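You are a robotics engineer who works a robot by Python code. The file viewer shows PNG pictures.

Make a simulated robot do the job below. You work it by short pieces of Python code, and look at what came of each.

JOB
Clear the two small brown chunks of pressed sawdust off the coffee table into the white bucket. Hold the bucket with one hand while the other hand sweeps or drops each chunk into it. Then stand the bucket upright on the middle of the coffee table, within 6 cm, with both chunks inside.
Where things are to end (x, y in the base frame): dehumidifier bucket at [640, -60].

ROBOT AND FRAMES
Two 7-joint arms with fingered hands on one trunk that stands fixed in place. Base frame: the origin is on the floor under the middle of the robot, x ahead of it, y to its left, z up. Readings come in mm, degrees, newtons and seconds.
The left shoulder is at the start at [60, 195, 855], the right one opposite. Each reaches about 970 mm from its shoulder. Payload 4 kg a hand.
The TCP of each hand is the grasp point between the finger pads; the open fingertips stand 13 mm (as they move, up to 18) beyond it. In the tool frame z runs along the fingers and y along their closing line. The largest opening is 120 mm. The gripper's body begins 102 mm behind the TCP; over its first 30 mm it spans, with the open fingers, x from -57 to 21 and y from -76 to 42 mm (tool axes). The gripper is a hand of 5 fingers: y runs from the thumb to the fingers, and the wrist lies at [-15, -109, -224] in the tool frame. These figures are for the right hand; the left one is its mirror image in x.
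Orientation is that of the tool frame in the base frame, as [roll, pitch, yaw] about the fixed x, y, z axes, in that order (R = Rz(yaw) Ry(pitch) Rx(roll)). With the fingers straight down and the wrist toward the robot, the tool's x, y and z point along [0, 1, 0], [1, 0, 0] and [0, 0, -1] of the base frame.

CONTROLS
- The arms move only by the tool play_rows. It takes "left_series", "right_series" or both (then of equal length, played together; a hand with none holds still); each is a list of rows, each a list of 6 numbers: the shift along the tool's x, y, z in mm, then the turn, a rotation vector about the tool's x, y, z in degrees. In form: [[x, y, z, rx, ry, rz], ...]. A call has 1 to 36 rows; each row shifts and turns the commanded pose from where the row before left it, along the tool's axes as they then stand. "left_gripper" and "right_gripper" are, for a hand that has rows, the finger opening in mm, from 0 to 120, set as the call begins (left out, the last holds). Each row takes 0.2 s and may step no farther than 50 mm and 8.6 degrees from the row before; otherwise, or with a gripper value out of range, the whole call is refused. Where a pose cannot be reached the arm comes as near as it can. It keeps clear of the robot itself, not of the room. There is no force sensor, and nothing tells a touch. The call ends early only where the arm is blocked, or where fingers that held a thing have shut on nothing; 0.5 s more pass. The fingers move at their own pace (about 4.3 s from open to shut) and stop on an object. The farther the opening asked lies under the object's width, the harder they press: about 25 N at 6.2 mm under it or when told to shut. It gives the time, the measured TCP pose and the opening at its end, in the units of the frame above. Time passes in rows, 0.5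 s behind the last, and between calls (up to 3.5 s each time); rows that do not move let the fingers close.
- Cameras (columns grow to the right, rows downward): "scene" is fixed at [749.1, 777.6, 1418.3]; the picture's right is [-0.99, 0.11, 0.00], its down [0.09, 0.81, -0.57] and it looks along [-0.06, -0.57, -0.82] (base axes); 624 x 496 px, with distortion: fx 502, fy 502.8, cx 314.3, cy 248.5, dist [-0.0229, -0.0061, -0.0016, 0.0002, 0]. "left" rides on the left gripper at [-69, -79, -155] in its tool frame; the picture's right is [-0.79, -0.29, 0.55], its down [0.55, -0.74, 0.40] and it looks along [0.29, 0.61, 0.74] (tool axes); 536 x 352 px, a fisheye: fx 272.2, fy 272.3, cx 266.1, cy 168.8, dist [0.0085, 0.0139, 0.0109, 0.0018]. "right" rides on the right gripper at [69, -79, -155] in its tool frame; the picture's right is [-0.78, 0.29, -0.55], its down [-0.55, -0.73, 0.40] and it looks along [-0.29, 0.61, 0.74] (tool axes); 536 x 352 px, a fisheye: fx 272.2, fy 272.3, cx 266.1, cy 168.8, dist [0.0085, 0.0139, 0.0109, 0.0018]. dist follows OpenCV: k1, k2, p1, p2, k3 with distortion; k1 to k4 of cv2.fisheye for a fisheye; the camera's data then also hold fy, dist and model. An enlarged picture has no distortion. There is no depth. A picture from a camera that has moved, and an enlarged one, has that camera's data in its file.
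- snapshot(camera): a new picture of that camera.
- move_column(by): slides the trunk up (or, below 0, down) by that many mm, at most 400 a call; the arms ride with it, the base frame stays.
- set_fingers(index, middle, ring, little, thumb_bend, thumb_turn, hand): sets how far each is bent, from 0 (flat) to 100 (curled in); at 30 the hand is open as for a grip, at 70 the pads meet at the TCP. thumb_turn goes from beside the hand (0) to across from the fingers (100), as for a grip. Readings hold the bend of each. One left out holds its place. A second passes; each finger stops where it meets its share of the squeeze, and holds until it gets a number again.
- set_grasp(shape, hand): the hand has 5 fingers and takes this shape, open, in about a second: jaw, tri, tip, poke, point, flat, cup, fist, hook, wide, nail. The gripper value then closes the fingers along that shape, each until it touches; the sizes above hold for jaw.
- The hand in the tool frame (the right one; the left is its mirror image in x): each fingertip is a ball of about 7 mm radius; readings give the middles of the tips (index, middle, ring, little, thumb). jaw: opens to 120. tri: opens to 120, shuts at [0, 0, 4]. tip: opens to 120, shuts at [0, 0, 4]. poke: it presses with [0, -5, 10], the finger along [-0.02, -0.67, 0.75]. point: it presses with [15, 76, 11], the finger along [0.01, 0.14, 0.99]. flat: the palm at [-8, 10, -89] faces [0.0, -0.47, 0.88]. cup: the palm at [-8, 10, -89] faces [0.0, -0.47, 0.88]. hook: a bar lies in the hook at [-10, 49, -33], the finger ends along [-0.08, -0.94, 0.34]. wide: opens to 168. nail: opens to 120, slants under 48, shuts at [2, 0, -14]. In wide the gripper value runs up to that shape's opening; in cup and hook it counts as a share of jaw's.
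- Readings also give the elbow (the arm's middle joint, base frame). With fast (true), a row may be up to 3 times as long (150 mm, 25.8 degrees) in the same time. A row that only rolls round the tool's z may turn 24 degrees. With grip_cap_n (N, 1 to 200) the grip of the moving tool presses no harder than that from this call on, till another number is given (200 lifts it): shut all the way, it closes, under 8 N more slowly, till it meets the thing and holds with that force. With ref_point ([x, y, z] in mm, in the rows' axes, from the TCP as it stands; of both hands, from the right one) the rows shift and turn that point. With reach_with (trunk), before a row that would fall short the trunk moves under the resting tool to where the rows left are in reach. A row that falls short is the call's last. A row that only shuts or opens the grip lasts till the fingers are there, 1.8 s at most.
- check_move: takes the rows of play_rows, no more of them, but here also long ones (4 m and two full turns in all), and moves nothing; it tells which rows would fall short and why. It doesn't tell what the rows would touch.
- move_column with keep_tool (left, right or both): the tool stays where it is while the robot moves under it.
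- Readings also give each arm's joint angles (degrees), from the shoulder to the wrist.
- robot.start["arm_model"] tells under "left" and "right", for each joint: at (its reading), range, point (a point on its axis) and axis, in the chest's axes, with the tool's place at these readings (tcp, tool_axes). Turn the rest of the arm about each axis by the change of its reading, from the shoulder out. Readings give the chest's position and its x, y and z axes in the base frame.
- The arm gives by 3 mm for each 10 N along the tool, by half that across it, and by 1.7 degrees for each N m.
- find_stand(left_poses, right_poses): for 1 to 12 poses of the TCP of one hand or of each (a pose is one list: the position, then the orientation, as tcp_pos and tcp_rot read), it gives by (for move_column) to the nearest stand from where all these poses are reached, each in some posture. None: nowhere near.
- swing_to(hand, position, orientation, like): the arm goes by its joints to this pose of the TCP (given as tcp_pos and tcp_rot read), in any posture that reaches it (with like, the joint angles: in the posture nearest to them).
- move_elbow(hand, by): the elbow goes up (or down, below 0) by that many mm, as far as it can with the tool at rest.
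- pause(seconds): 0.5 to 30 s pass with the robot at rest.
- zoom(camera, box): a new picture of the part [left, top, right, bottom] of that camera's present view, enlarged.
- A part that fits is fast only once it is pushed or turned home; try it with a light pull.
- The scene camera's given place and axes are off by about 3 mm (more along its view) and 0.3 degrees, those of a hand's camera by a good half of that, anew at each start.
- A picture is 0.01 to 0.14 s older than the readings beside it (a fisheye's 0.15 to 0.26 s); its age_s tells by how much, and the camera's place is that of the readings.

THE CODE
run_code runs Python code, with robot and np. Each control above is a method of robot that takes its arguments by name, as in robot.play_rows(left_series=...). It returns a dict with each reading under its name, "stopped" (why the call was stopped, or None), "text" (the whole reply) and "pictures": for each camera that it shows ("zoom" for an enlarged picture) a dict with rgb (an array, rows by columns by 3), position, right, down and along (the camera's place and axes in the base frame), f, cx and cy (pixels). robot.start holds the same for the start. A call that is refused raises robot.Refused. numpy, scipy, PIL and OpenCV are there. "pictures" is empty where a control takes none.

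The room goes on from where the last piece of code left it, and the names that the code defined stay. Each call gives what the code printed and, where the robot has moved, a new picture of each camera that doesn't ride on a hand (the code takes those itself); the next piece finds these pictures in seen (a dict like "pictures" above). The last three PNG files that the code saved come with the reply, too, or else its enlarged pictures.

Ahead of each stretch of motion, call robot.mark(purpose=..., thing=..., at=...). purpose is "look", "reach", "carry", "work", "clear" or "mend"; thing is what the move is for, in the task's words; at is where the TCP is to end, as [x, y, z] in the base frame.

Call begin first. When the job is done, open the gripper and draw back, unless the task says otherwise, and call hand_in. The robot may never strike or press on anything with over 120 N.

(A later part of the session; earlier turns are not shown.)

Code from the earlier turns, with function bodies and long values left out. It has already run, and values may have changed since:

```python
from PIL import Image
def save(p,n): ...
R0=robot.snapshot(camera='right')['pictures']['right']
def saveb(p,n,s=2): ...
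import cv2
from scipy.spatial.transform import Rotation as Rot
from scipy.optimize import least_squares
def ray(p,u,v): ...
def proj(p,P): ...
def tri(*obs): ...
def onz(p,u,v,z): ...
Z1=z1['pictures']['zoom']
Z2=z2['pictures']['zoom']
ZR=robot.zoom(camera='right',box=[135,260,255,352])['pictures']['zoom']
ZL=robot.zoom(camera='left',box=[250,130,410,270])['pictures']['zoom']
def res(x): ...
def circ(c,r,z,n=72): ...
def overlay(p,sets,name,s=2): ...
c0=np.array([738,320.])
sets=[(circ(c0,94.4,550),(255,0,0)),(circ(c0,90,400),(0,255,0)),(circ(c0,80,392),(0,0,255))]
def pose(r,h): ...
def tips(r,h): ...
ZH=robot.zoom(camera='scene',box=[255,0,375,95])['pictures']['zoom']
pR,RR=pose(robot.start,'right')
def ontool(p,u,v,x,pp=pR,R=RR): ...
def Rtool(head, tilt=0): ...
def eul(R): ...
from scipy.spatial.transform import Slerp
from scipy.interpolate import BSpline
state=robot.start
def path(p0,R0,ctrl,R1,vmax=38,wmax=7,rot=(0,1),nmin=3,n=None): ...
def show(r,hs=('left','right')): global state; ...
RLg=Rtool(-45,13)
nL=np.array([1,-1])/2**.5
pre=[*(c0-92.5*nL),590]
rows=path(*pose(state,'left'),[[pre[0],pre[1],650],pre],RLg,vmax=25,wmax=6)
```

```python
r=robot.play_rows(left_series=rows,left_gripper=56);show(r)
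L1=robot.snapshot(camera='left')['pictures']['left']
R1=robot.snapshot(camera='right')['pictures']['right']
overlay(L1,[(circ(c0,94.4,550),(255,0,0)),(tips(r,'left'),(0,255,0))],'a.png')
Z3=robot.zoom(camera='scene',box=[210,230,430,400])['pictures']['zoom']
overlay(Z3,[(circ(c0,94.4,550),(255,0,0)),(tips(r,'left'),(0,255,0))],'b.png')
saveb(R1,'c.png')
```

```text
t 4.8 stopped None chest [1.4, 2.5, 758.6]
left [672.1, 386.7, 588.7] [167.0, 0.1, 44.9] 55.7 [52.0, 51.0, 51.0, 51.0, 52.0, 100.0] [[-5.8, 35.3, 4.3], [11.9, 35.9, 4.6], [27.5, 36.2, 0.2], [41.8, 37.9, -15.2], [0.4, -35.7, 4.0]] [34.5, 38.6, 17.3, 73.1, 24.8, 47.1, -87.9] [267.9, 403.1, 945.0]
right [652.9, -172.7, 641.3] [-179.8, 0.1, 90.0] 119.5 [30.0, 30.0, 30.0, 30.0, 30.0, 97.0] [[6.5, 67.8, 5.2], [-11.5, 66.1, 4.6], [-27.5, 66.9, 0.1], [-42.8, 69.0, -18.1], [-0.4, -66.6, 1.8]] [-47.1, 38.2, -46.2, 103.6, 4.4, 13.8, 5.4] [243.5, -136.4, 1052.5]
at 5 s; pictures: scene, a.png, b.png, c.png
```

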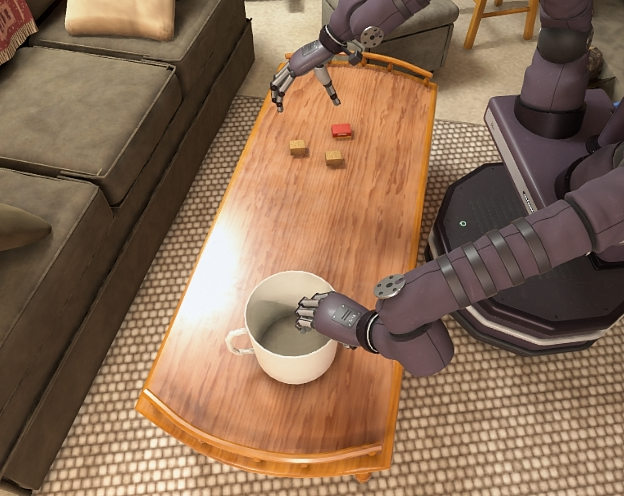

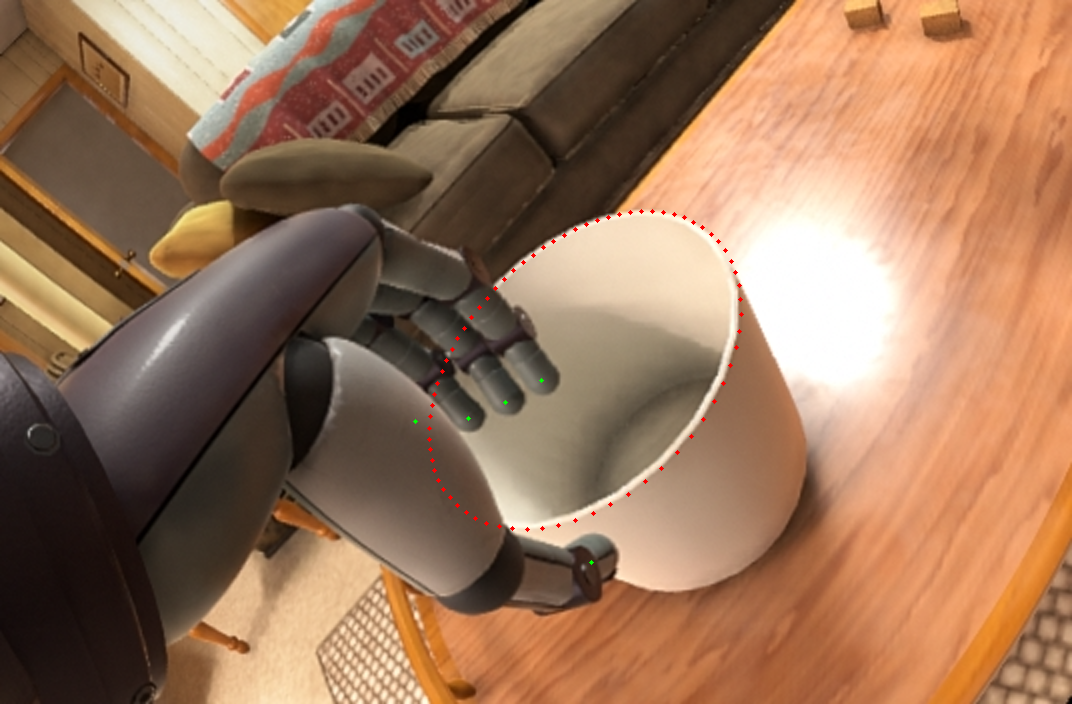

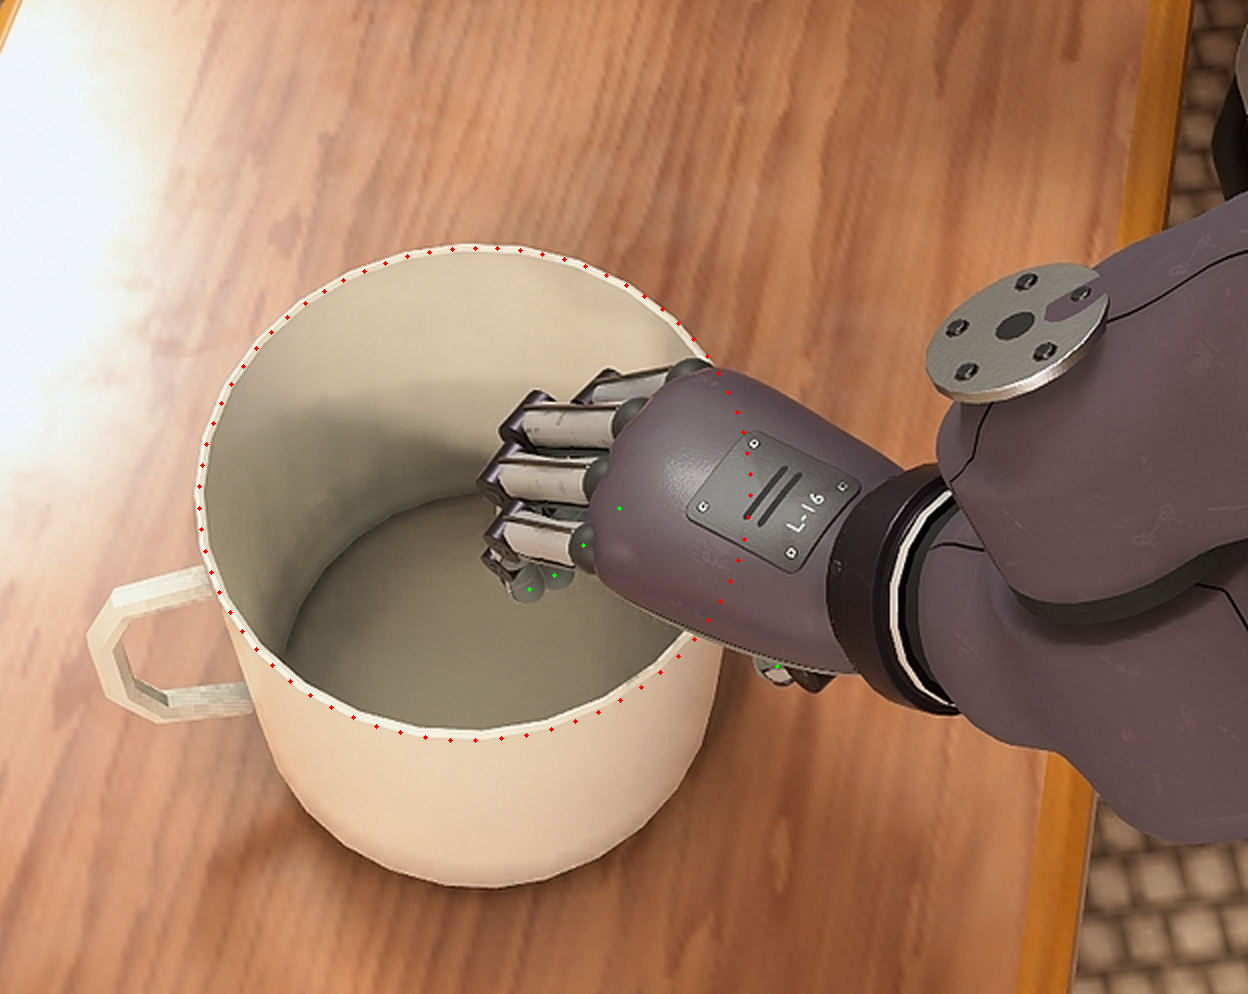

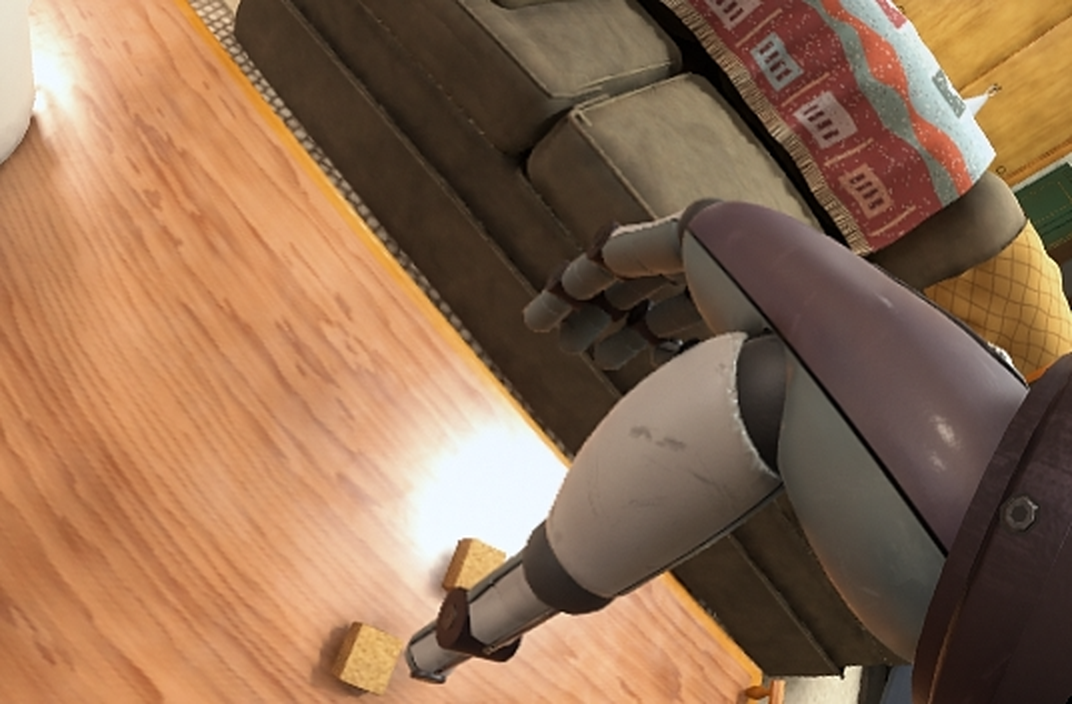

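```python
gL=np.array([*(c0-91*nL),482.])-4*RLg.apply([1,0,0])
rows=path(*pose(state,'left'),[gL],RLg,vmax=24)
r=robot.play_rows(left_series=rows,left_gripper=38);show(r,['left'])
L2=robot.snapshot(camera='left')['pictures']['left']
overlay(L2,[(circ(c0,94.4,550),(255,0,0)),(tips(r,'left'),(0,255,0))],'a.png')
if not r['stopped'] and np.linalg.norm(np.array(r['left_tcp_pos'])-gL)<6:
    r=robot.play_rows(left_series=[[0]*6],left_gripper=0);show(r,['left'])
L3=robot.snapshot(camera='left')['pictures']['left']
overlay(L3,[(circ(c0,94.4,550),(255,0,0)),(tips(r,'left'),(0,255,0))],'b.png')
Z3=robot.zoom(camera='scene',box=[210,230,430,400])['pictures']['zoom']
overlay(Z3,[(circ(c0,94.4,550),(255,0,0)),(tips(r,'left'),(0,255,0))],'c.png')
print(r['text'])
```

```text
t 6.5 stopped None chest [1.5, 2.5, 758.6]
left [670.8, 380.5, 481.5] [166.9, 0.1, 45.1] 36.8 [58.0, 57.0, 57.0, 57.0, 58.0, 100.0] [[-6.8, 26.0, 4.8], [11.3, 26.2, 4.2], [26.9, 26.9, 0.7], [41.9, 28.5, -14.7], [0.0, -25.4, 4.1]] [38.2, 48.8, 19.1, 72.6, 25.8, 40.7, -96.3] [293.6, 425.3, 888.8]
t 8.9 stopped None chest [1.6, 2.5, 758.6]
left [671.1, 380.3, 482.3] [167.0, 0.1, 45.0] 0.0 [70.0, 71.0, 70.0, 66.0, 69.0, 100.0] [[-7.5, 6.1, 5.2], [11.4, 2.3, 3.3], [26.8, 8.0, -1.3], [43.0, 16.7, -15.6], [-1.3, -7.0, 3.3]] [38.1, 48.9, 19.1, 72.5, 25.7, 40.6, -96.3] [297.0, 423.4, 889.4]
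time: 8.9
left_tcp_pos: [671.1, 380.3, 482.3]
left_tcp_rot: [167.0, 0.1, 45.0]
left_grip_width: 0.0
left_shape: jaw
left_bend: [70.0, 71.0, 70.0, 66.0, 69.0, 100.0]
left_fingertips: [[-7.5, 6.1, 5.2], [11.4, 2.3, 3.3], [26.8, 8.0, -1.3], [43.0, 16.7, -15.6], [-1.3, -7.0, 3.3]]
left_joint angles: [38.1, 48.9, 19.1, 72.5, 25.7, 40.6, -96.3]
left_elbow: [297.0, 423.4, 889.4]
right_tcp_pos: [652.9, -172.6, 641.3]
right_tcp_rot: [-179.8, 0.1, 90.0]
right_grip_width: 119.5
right_shape: jaw
right_bend: [30.0, 30.0, 30.0, 30.0, 30.0, 97.0]
right_fingertips: [[6.5, 67.8, 5.2], [-11.5, 66.1, 4.6], [-27.5, 66.9, 0.1], [-42.8, 69.0, -18.1], [-0.4, -66.6, 1.8]]
right_joint angles: [-47.1, 38.2, -46.2, 103.7, 4.4, 13.8, 5.4]
right_elbow: [243.5, -136.4, 1052.5]
left joints allow a turn about the tool's z of: [80.0, -90.0]
trunk travel left (down, up): [-177.0, 413.0]
chest position: [1.6, 2.5, 758.6]
chest axes: [[1.0, 0.0, -0.0025], [0.0, 1.0, -0.0011], [0.0025, 0.0011, 1.0]]
at 9 s; pictures: scene, a.png, b.png, c.png
```

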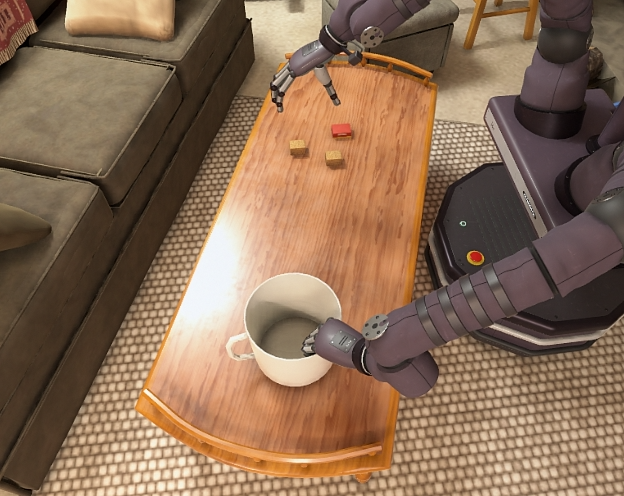

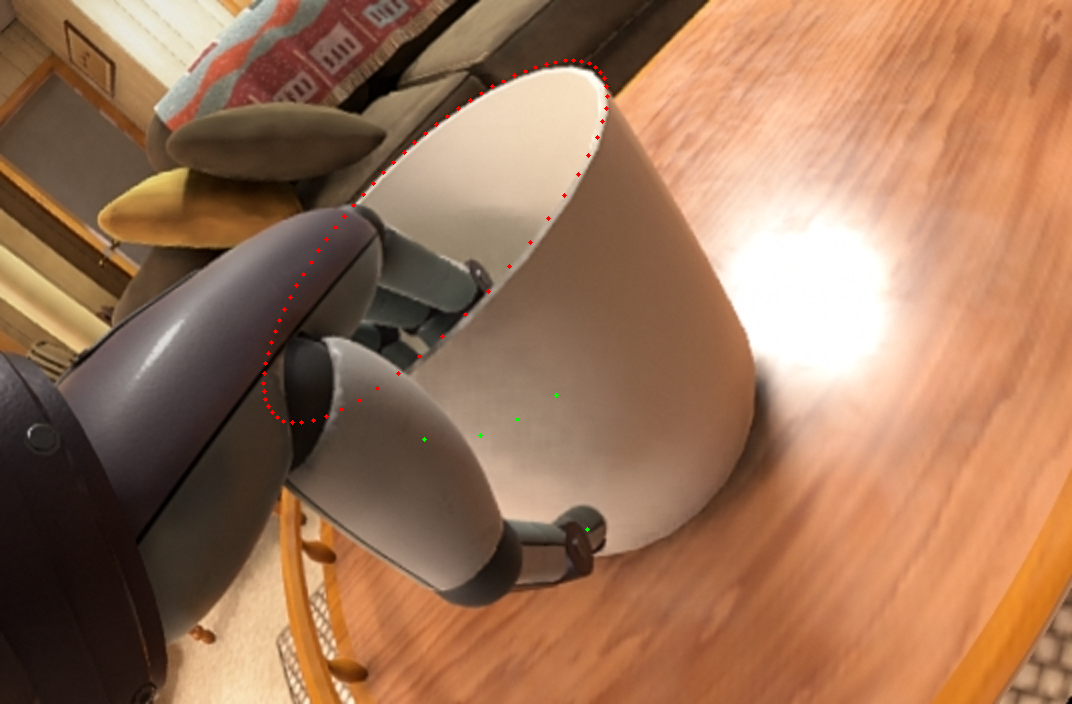

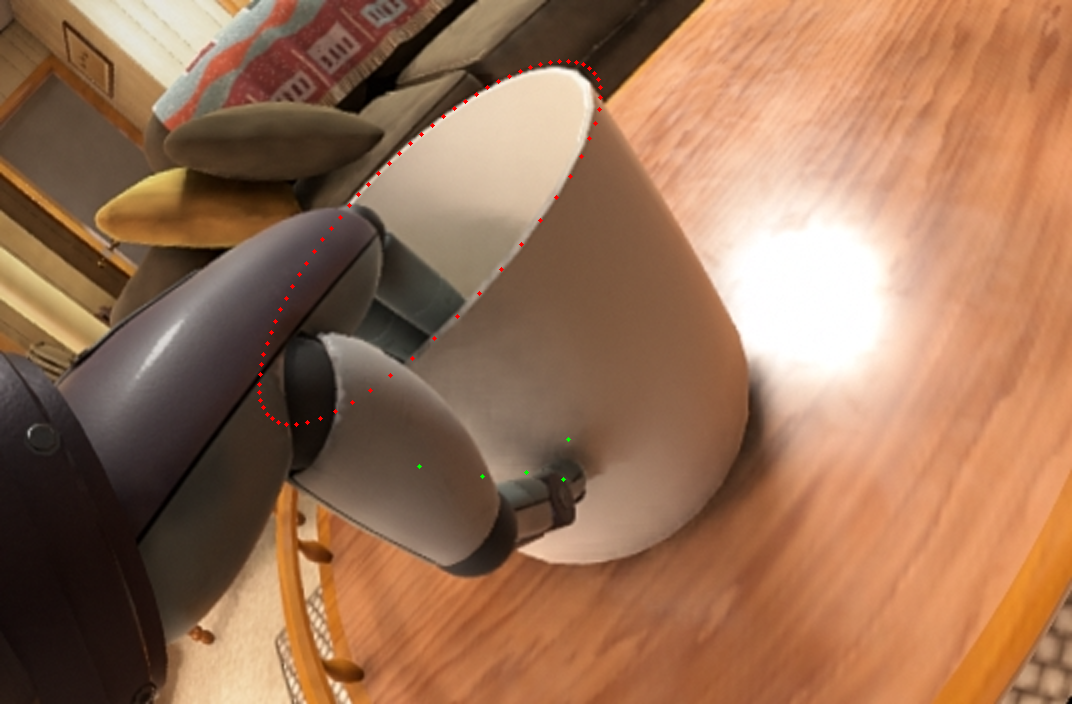

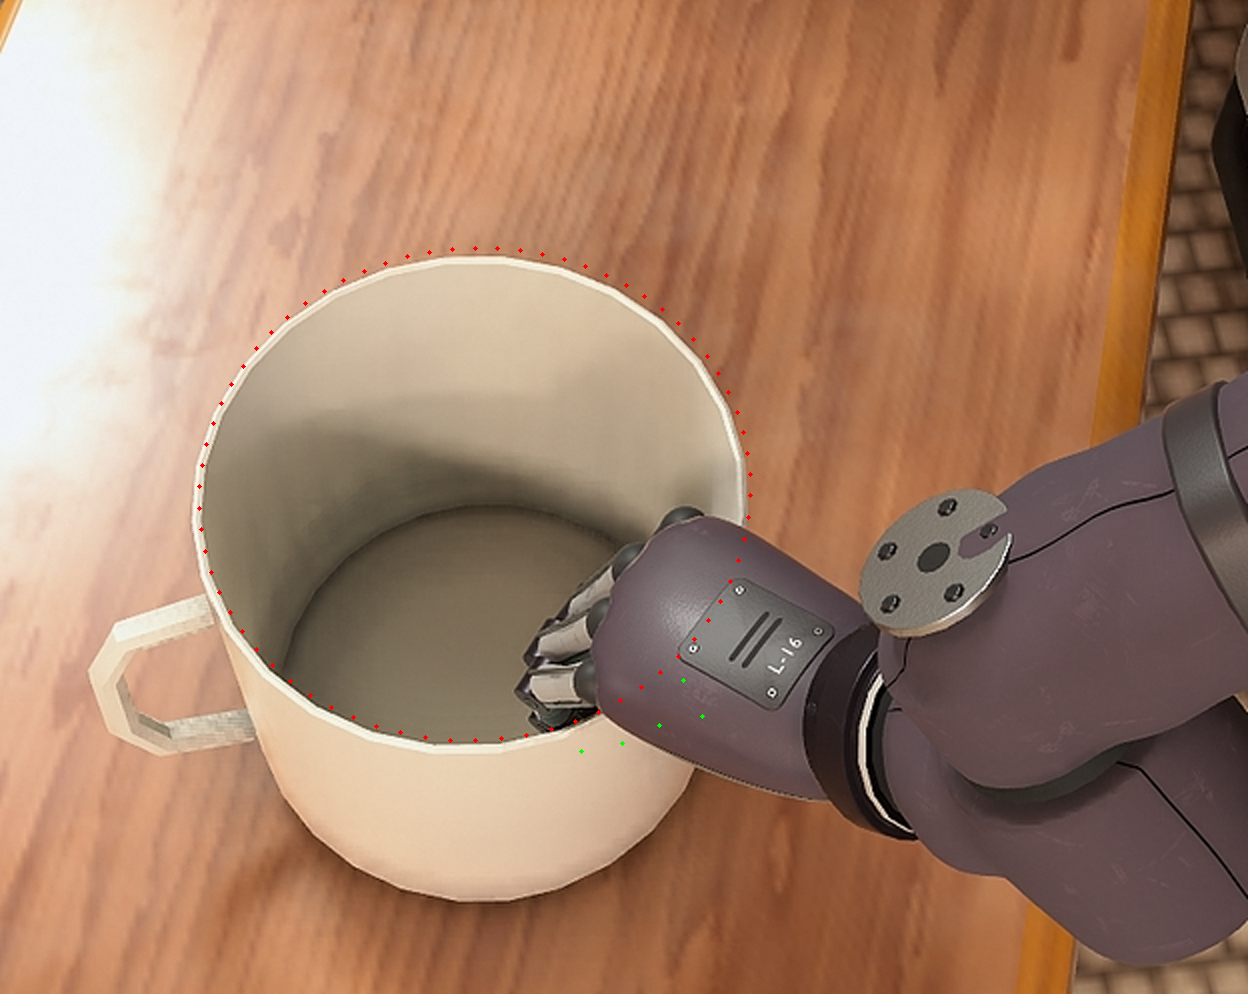

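```python
robot.mark(purpose='carry',thing='white bucket',at=[573,40,527])
p,R=pose(state,'left')
rows=path(p,R,[p+[0,0,45]],RLg,vmax=12)
r=robot.play_rows(left_series=rows);show(r,['left'])
L3=robot.snapshot(camera='left')['pictures']['left']
c1=np.array([740,324.])
overlay(L3,[(circ(c1,94.4,595),(255,0,0)),(tips(r,'left'),(0,255,0))],'a.png')
Z3=robot.zoom(camera='scene',box=[210,230,430,400])['pictures']['zoom']
overlay(Z3,[(circ(c1,94.4,595),(255,0,0)),(circ(c1,90,445),(0,255,0))],'b.png')
R2=robot.snapshot(camera='right')['pictures']['right'];saveb(R2,'c.png')
```

```text
t 10.4 stopped None chest [1.6, 2.5, 758.6]
left [669.2, 381.0, 526.3] [167.3, -0.3, 45.2] 0.0 [70.0, 71.0, 70.0, 66.0, 69.0, 100.0] [[-9.9, 5.3, 5.7], [12.1, 0.9, 3.9], [26.8, 8.0, -1.3], [42.5, 17.4, -14.6], [-3.2, -7.7, 3.0]] [36.7, 43.7, 18.5, 74.5, 25.2, 42.3, -92.8] [282.7, 413.7, 918.7]
at 10 s; pictures: scene, a.png, b.png, c.png
```

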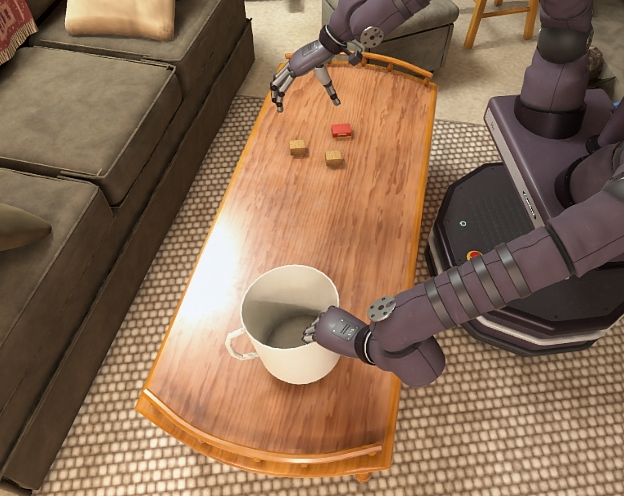

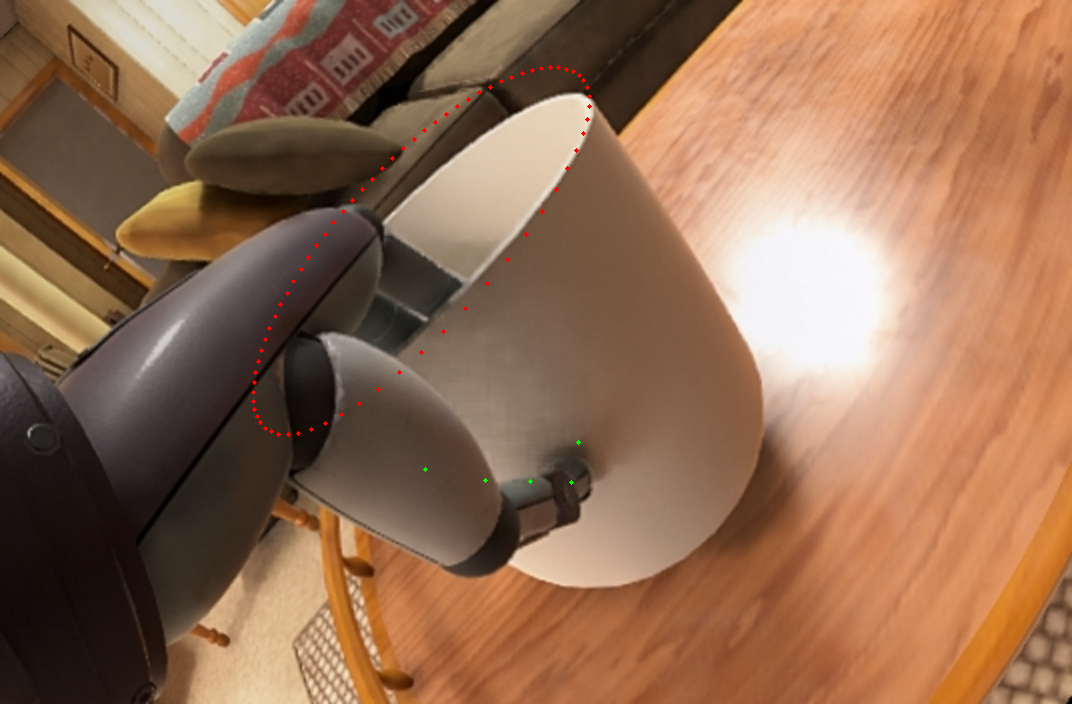

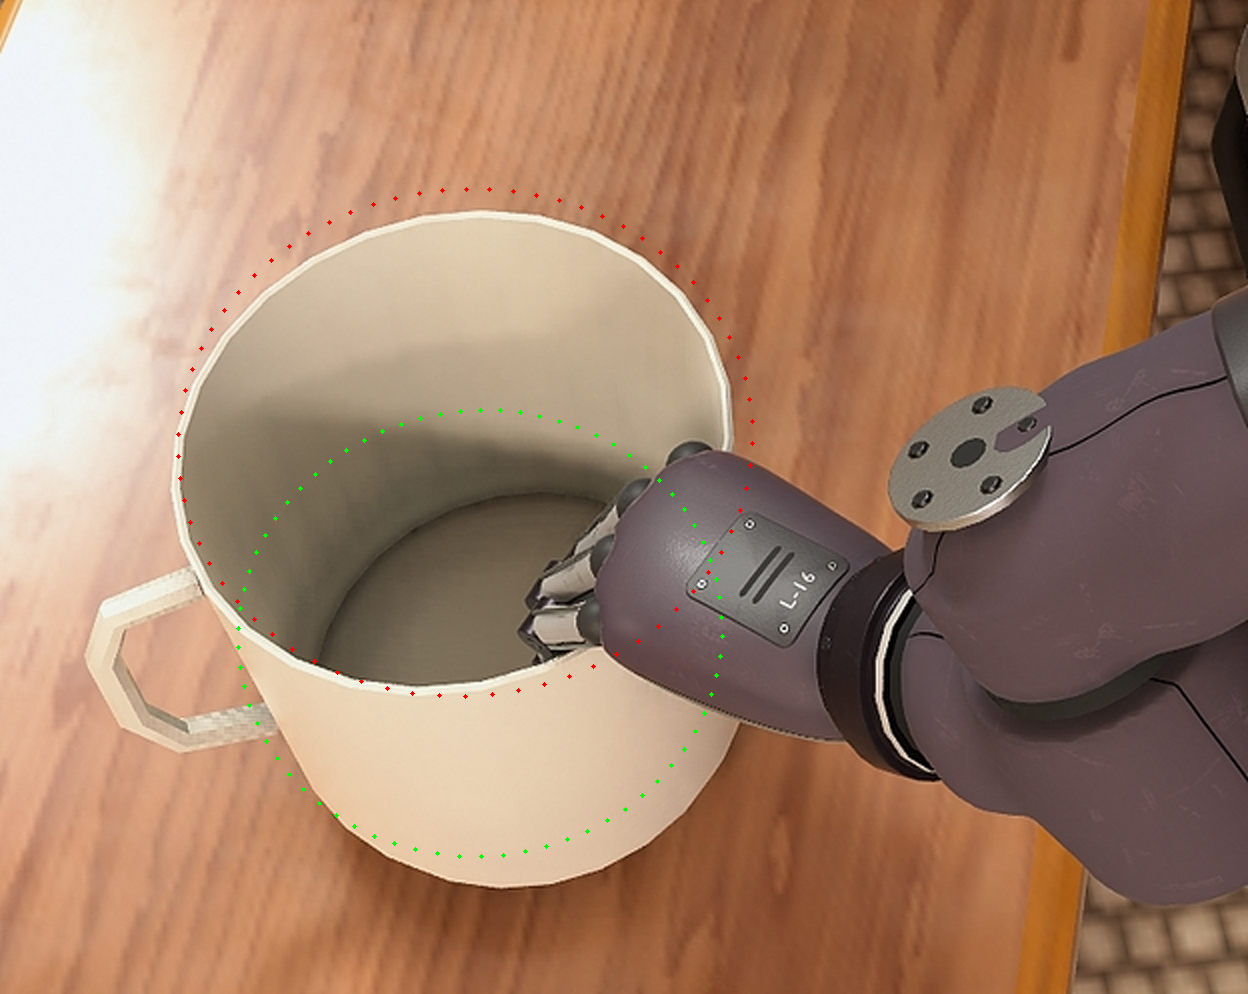

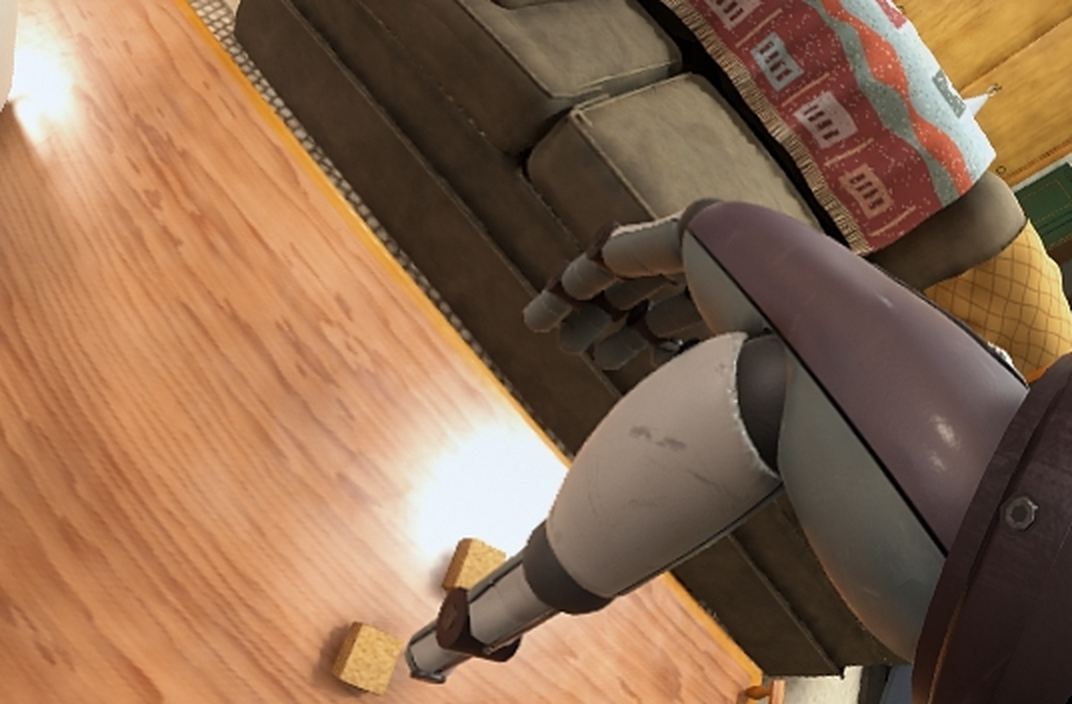

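```python
def bcirc(x,r,dz,n=360):
    Rb=Rot.from_rotvec([x[3],x[4],0],degrees=True);return x[:3]+Rb.apply(circ([0,0],r,dz,n))
def dcurve(C,pts):
    out=[]
    A_=C;B_=np.roll(C,-1,0);d=B_-A_
    for q in pts:
        t=np.clip(((q-A_)*d).sum(1)/(d*d).sum(1),0,1);out.append(np.linalg.norm(A_+t[:,None]*d-q,axis=1).min())
    return out
def fitb(obs,x0):
    def f(x):
        o=[]
        for p,r_,dz,pts in obs: o+=dcurve(proj(p,bcirc(x,r_,dz)),np.array(pts)/2-.5)
        return o
    s=least_squares(f,x0);print(s.x.round(1),np.round(s.fun,1));return s.x
xb=fitb([(Z3,94,0,[(481,210),(362,230),(260,291),(190,383),(171,485),(203,590),(293,667),(420,696),(556,668),(733,425),(716,334),(645,252),(545,215)]),
 (Z3,89,-150,[(345,825),(440,876),(505,888),(570,882),(635,855),(685,815)]),
 (L3,94,0,[(400,205),(450,158),(510,114),(570,93),(594,108),(580,150),(530,222),(470,286),(415,338)]),
 (L3,89,-150,[(530,575),(590,588),(660,570),(720,520),(755,460),(763,400)])],[748,316,580,6,6])
print('lowest',bcirc(xb,82,-162)[:,2].min(), 'tilt',np.hypot(*xb[3:]))
```

```text
[744.  321.7 583.2   5.2   6.3] [2.6 4.3 4.6 4.7 3.  2.9 1.6 0.6 0.4 1.7 1.8 3.8 2.7 0.6 0.1 2.3 3.9 3.6
 2.1 0.9 1.7 2.1 0.1 0.4 1.3 2.2 1.2 0.4 0.7 0.7 3.5 3.5 2.4 0.3]
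lowest 411.22095150751846 tilt 8.164811884895578
at 10 s; pictures: none, as the robot has not moved
```

```python
RLh=Rot.from_rotvec([-5.2,-6.3,0],degrees=True)*RLg
hL=np.array([576,36,520.])
p,R=pose(state,'left')
rows=path(p,R,[(p+hL)/2+[0,0,12],hL],RLh,vmax=26,rot=(0,.5))
c=robot.check_move(left_series=rows)['text'];print(len(rows),c)
if 'every row is in reach' in c:
    robot.mark(purpose='carry',thing='white bucket',at=hL.tolist())
    r=robot.play_rows(left_series=rows);show(r)
L4=robot.snapshot(camera='left')['pictures']['left'];saveb(L4,'a.png')
Z4=robot.zoom(camera='scene',box=[240,100,420,243])['pictures']['zoom'];saveb(Z4,'b.png')
R4=robot.snapshot(camera='right')['pictures']['right'];saveb(R4,'c.png')
```

```text
18 every row is in reach
left fingertips at the last pose, as now bent (base frame): [[575.0, 25.0, 519.0], [586.0, 42.0, 519.0], [601.0, 50.0, 526.0], [614.0, 58.0, 543.0], [570.0, 39.0, 516.0]]
t 14.4 stopped None chest [2.7, 0.4, 760.1]
left [576.8, 35.6, 522.9] [158.4, -0.8, 45.1] 0.0 [70.0, 71.0, 70.0, 67.0, 70.0, 100.0] [[-1.8, 5.9, 4.9], [10.6, 3.1, 4.5], [28.0, 6.9, -0.8], [43.2, 14.7, -14.4], [2.0, -6.9, 3.7]] [45.4, 55.0, 58.5, 115.5, 50.0, -14.7, -123.1] [294.2, 439.4, 865.5]
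right [652.9, -172.9, 641.2] [-179.8, 0.1, 90.0] 119.5 [30.0, 30.0, 30.0, 30.0, 30.0, 97.0] [[6.5, 67.8, 5.2], [-11.5, 66.1, 4.6], [-27.5, 66.9, 0.1], [-42.8, 69.0, -18.1], [-0.4, -66.6, 1.8]] [-47.0, 38.3, -46.1, 103.7, 4.4, 13.7, 5.3] [241.7, -135.8, 1048.9]
at 14 s; pictures: scene, a.png, b.png, c.png
```

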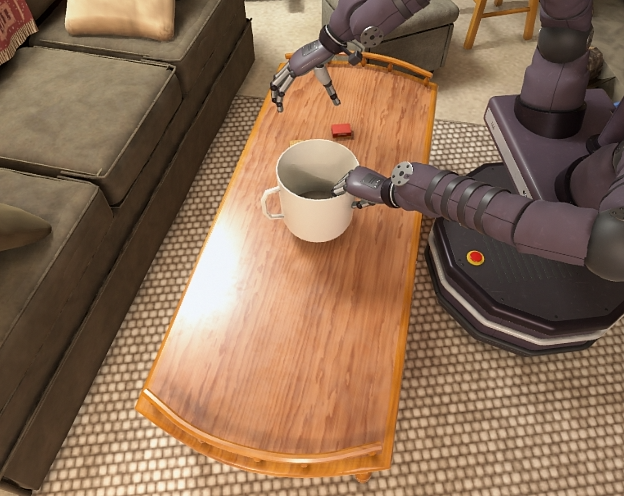

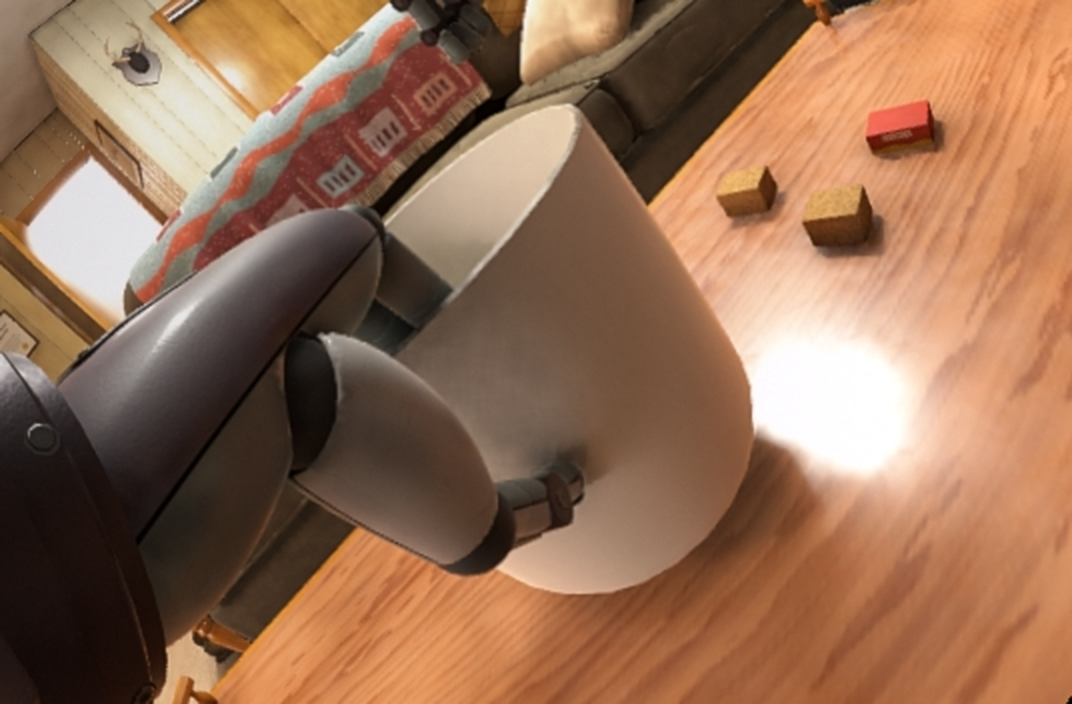

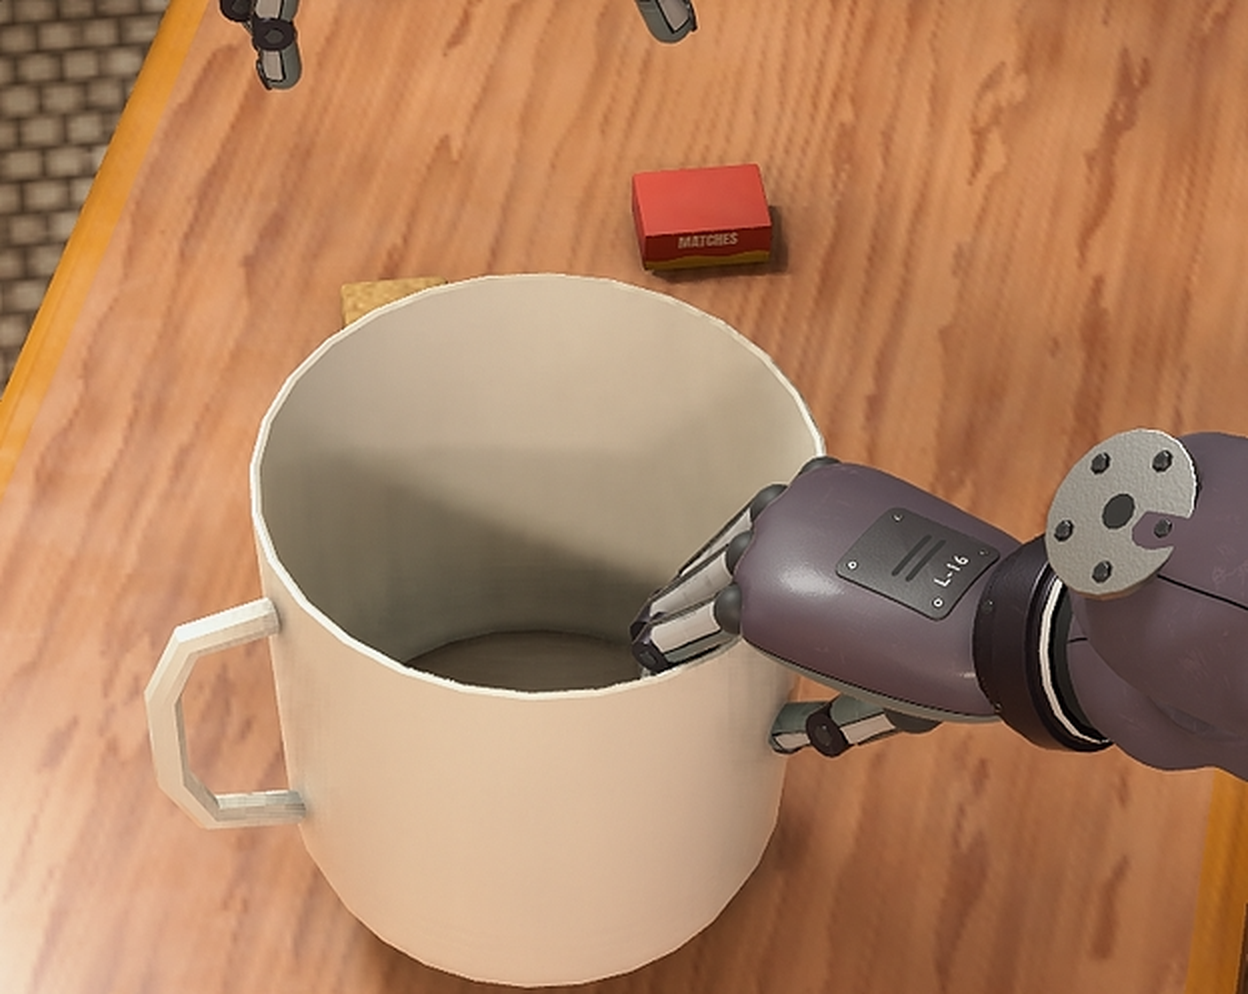

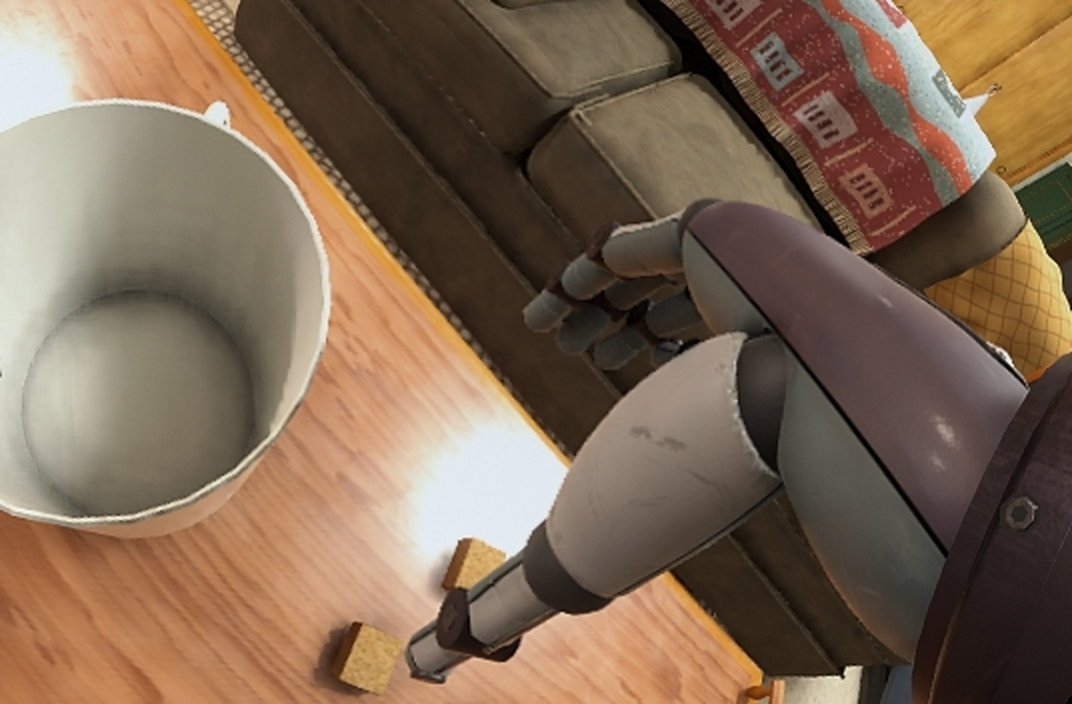

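```python
xb=fitb([(Z4,94,0,[(535,273),(440,283),(330,335),(265,415),(250,490),(275,575),(360,655),(460,692),(545,699),(640,684),(822,440),(775,362),(700,308),(610,279)]),
 (Z4,89,-150,[(345,895),(420,957),(530,987),(630,972),(715,920),(770,850)]),
 (R4,94,0,[(30,118),(110,98),(200,114),(280,170),(322,245),(328,320),(298,405),(240,475),(160,517),(80,528),(20,517)]),
 (L4,94,0,[(400,202),(460,148),(530,109),(570,104),(580,125),(550,195),(480,275),(415,338)]),
 (L4,89,-150,[(520,581),(580,594),(650,579),(710,531),(745,470),(753,420)])],[648,-18,588,0,0])
print('lowest',bcirc(xb,82,-162)[:,2].min())
print('B',tri((Z2,380.5,298),(R4,370/2,657/2),(L4,834/2,202/2)))
print('A',tri((Z2,164,234),(ZR,388,139),(L4,743/2,180/2)))
RD=Rtool(0,0)
preB=np.array([579,-227,455.])
p,R=pose(state,'right')
rows=path(p,R,[[579,-227,540],preB],RD,vmax=32)
c=robot.check_move(right_series=rows+[[0,0,55,0,0,0]])['text'];print(len(rows),c)
if 'every row is in reach' in c:
    robot.mark(purpose='reach',thing='first brown chunk of pressed sawdust',at=[579,-227,407])
    r=robot.play_rows(right_series=rows,right_gripper=70);show(r)
def box(c,w=44,d=33,z0=388,z1=415): return np.array([[c[0]+i*w/2,c[1]+j*d/2,z] for i in(-1,1) for j in(-1,1) for z in(z0,z1)])
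R5=robot.zoom(camera='right',box=[170,150,370,350])['pictures']['zoom']
overlay(R5,[(box([579,-229.4]),(255,0,0)),(box([676,-285]),(255,0,0)),(tips(state,'right'),(0,255,0))],'a.png')
L5=robot.zoom(camera='left',box=[320,0,490,150])['pictures']['zoom']
overlay(L5,[(box([579,-229.4]),(255,0,0)),(box([676,-285]),(255,0,0)),(tips(state,'right'),(0,255,0))],'b.png')
L5f=robot.snapshot(camera='left')['pictures']['left'];overlay(L5f,[(bcirc(xb,94,0,72),(255,0,0))],'c.png')
```

```text
[ 6.495e+02 -1.160e+01  5.915e+02 -1.000e-01 -1.000e+00] [4.8 6.4 6.8 6.1 5.2 4.5 2.3 0.2 2.5 5.2 1.9 1.6 3.8 4.6 1.2 3.8 6.7 5.1
 0.8 0.  3.1 4.4 2.6 0.2 1.1 2.1 3.5 2.1 1.  0.7 1.6 1.2 2.7 1.8 1.7 2.2
 4.8 3.2 1.8 1.3 1.6 7.  8.2 7.  4.3]
lowest 427.99766105647393
B (array([ 578. , -234.3,  407.9]), [np.float64(3.8), np.float64(3.1), np.float64(3.2)])
A (array([ 675.1, -289.8,  406.8]), [np.float64(4.0), np.float64(3.7), np.float64(3.3)])
9 every row is in reach
right fingertips at the last pose, as now bent (base frame): [[647.0, -221.0, 395.0], [647.0, -238.0, 395.0], [648.0, -255.0, 400.0], [649.0, -270.0, 418.0], [513.0, -227.0, 397.0]]
t 16.7 stopped None chest [2.7, 0.3, 760.1]
left [576.6, 35.3, 522.9] [158.4, -0.8, 45.1] 0.0 [70.0, 71.0, 70.0, 67.0, 69.0, 100.0] [[0.1, 6.1, 4.0], [10.6, 3.1, 4.5], [27.0, 5.6, -0.1], [42.2, 15.0, -15.1], [2.8, -6.8, 3.0]] [45.4, 55.1, 58.6, 115.6, 50.0, -14.7, -123.1] [296.3, 440.9, 862.7]
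right [581.4, -225.8, 455.0] [-179.8, 0.0, 90.1] 70.2 [47.0, 47.0, 47.0, 46.0, 46.0, 100.0] [[5.5, 41.8, 4.9], [-11.3, 42.0, 5.0], [-26.5, 42.7, -0.7], [-41.8, 46.2, -14.8], [0.0, -42.8, 4.5]] [-24.1, 45.6, -29.3, 119.6, 4.1, -17.5, -1.6] [318.3, -181.2, 997.2]
at 17 s; pictures: scene, a.png, b.png, c.png
```

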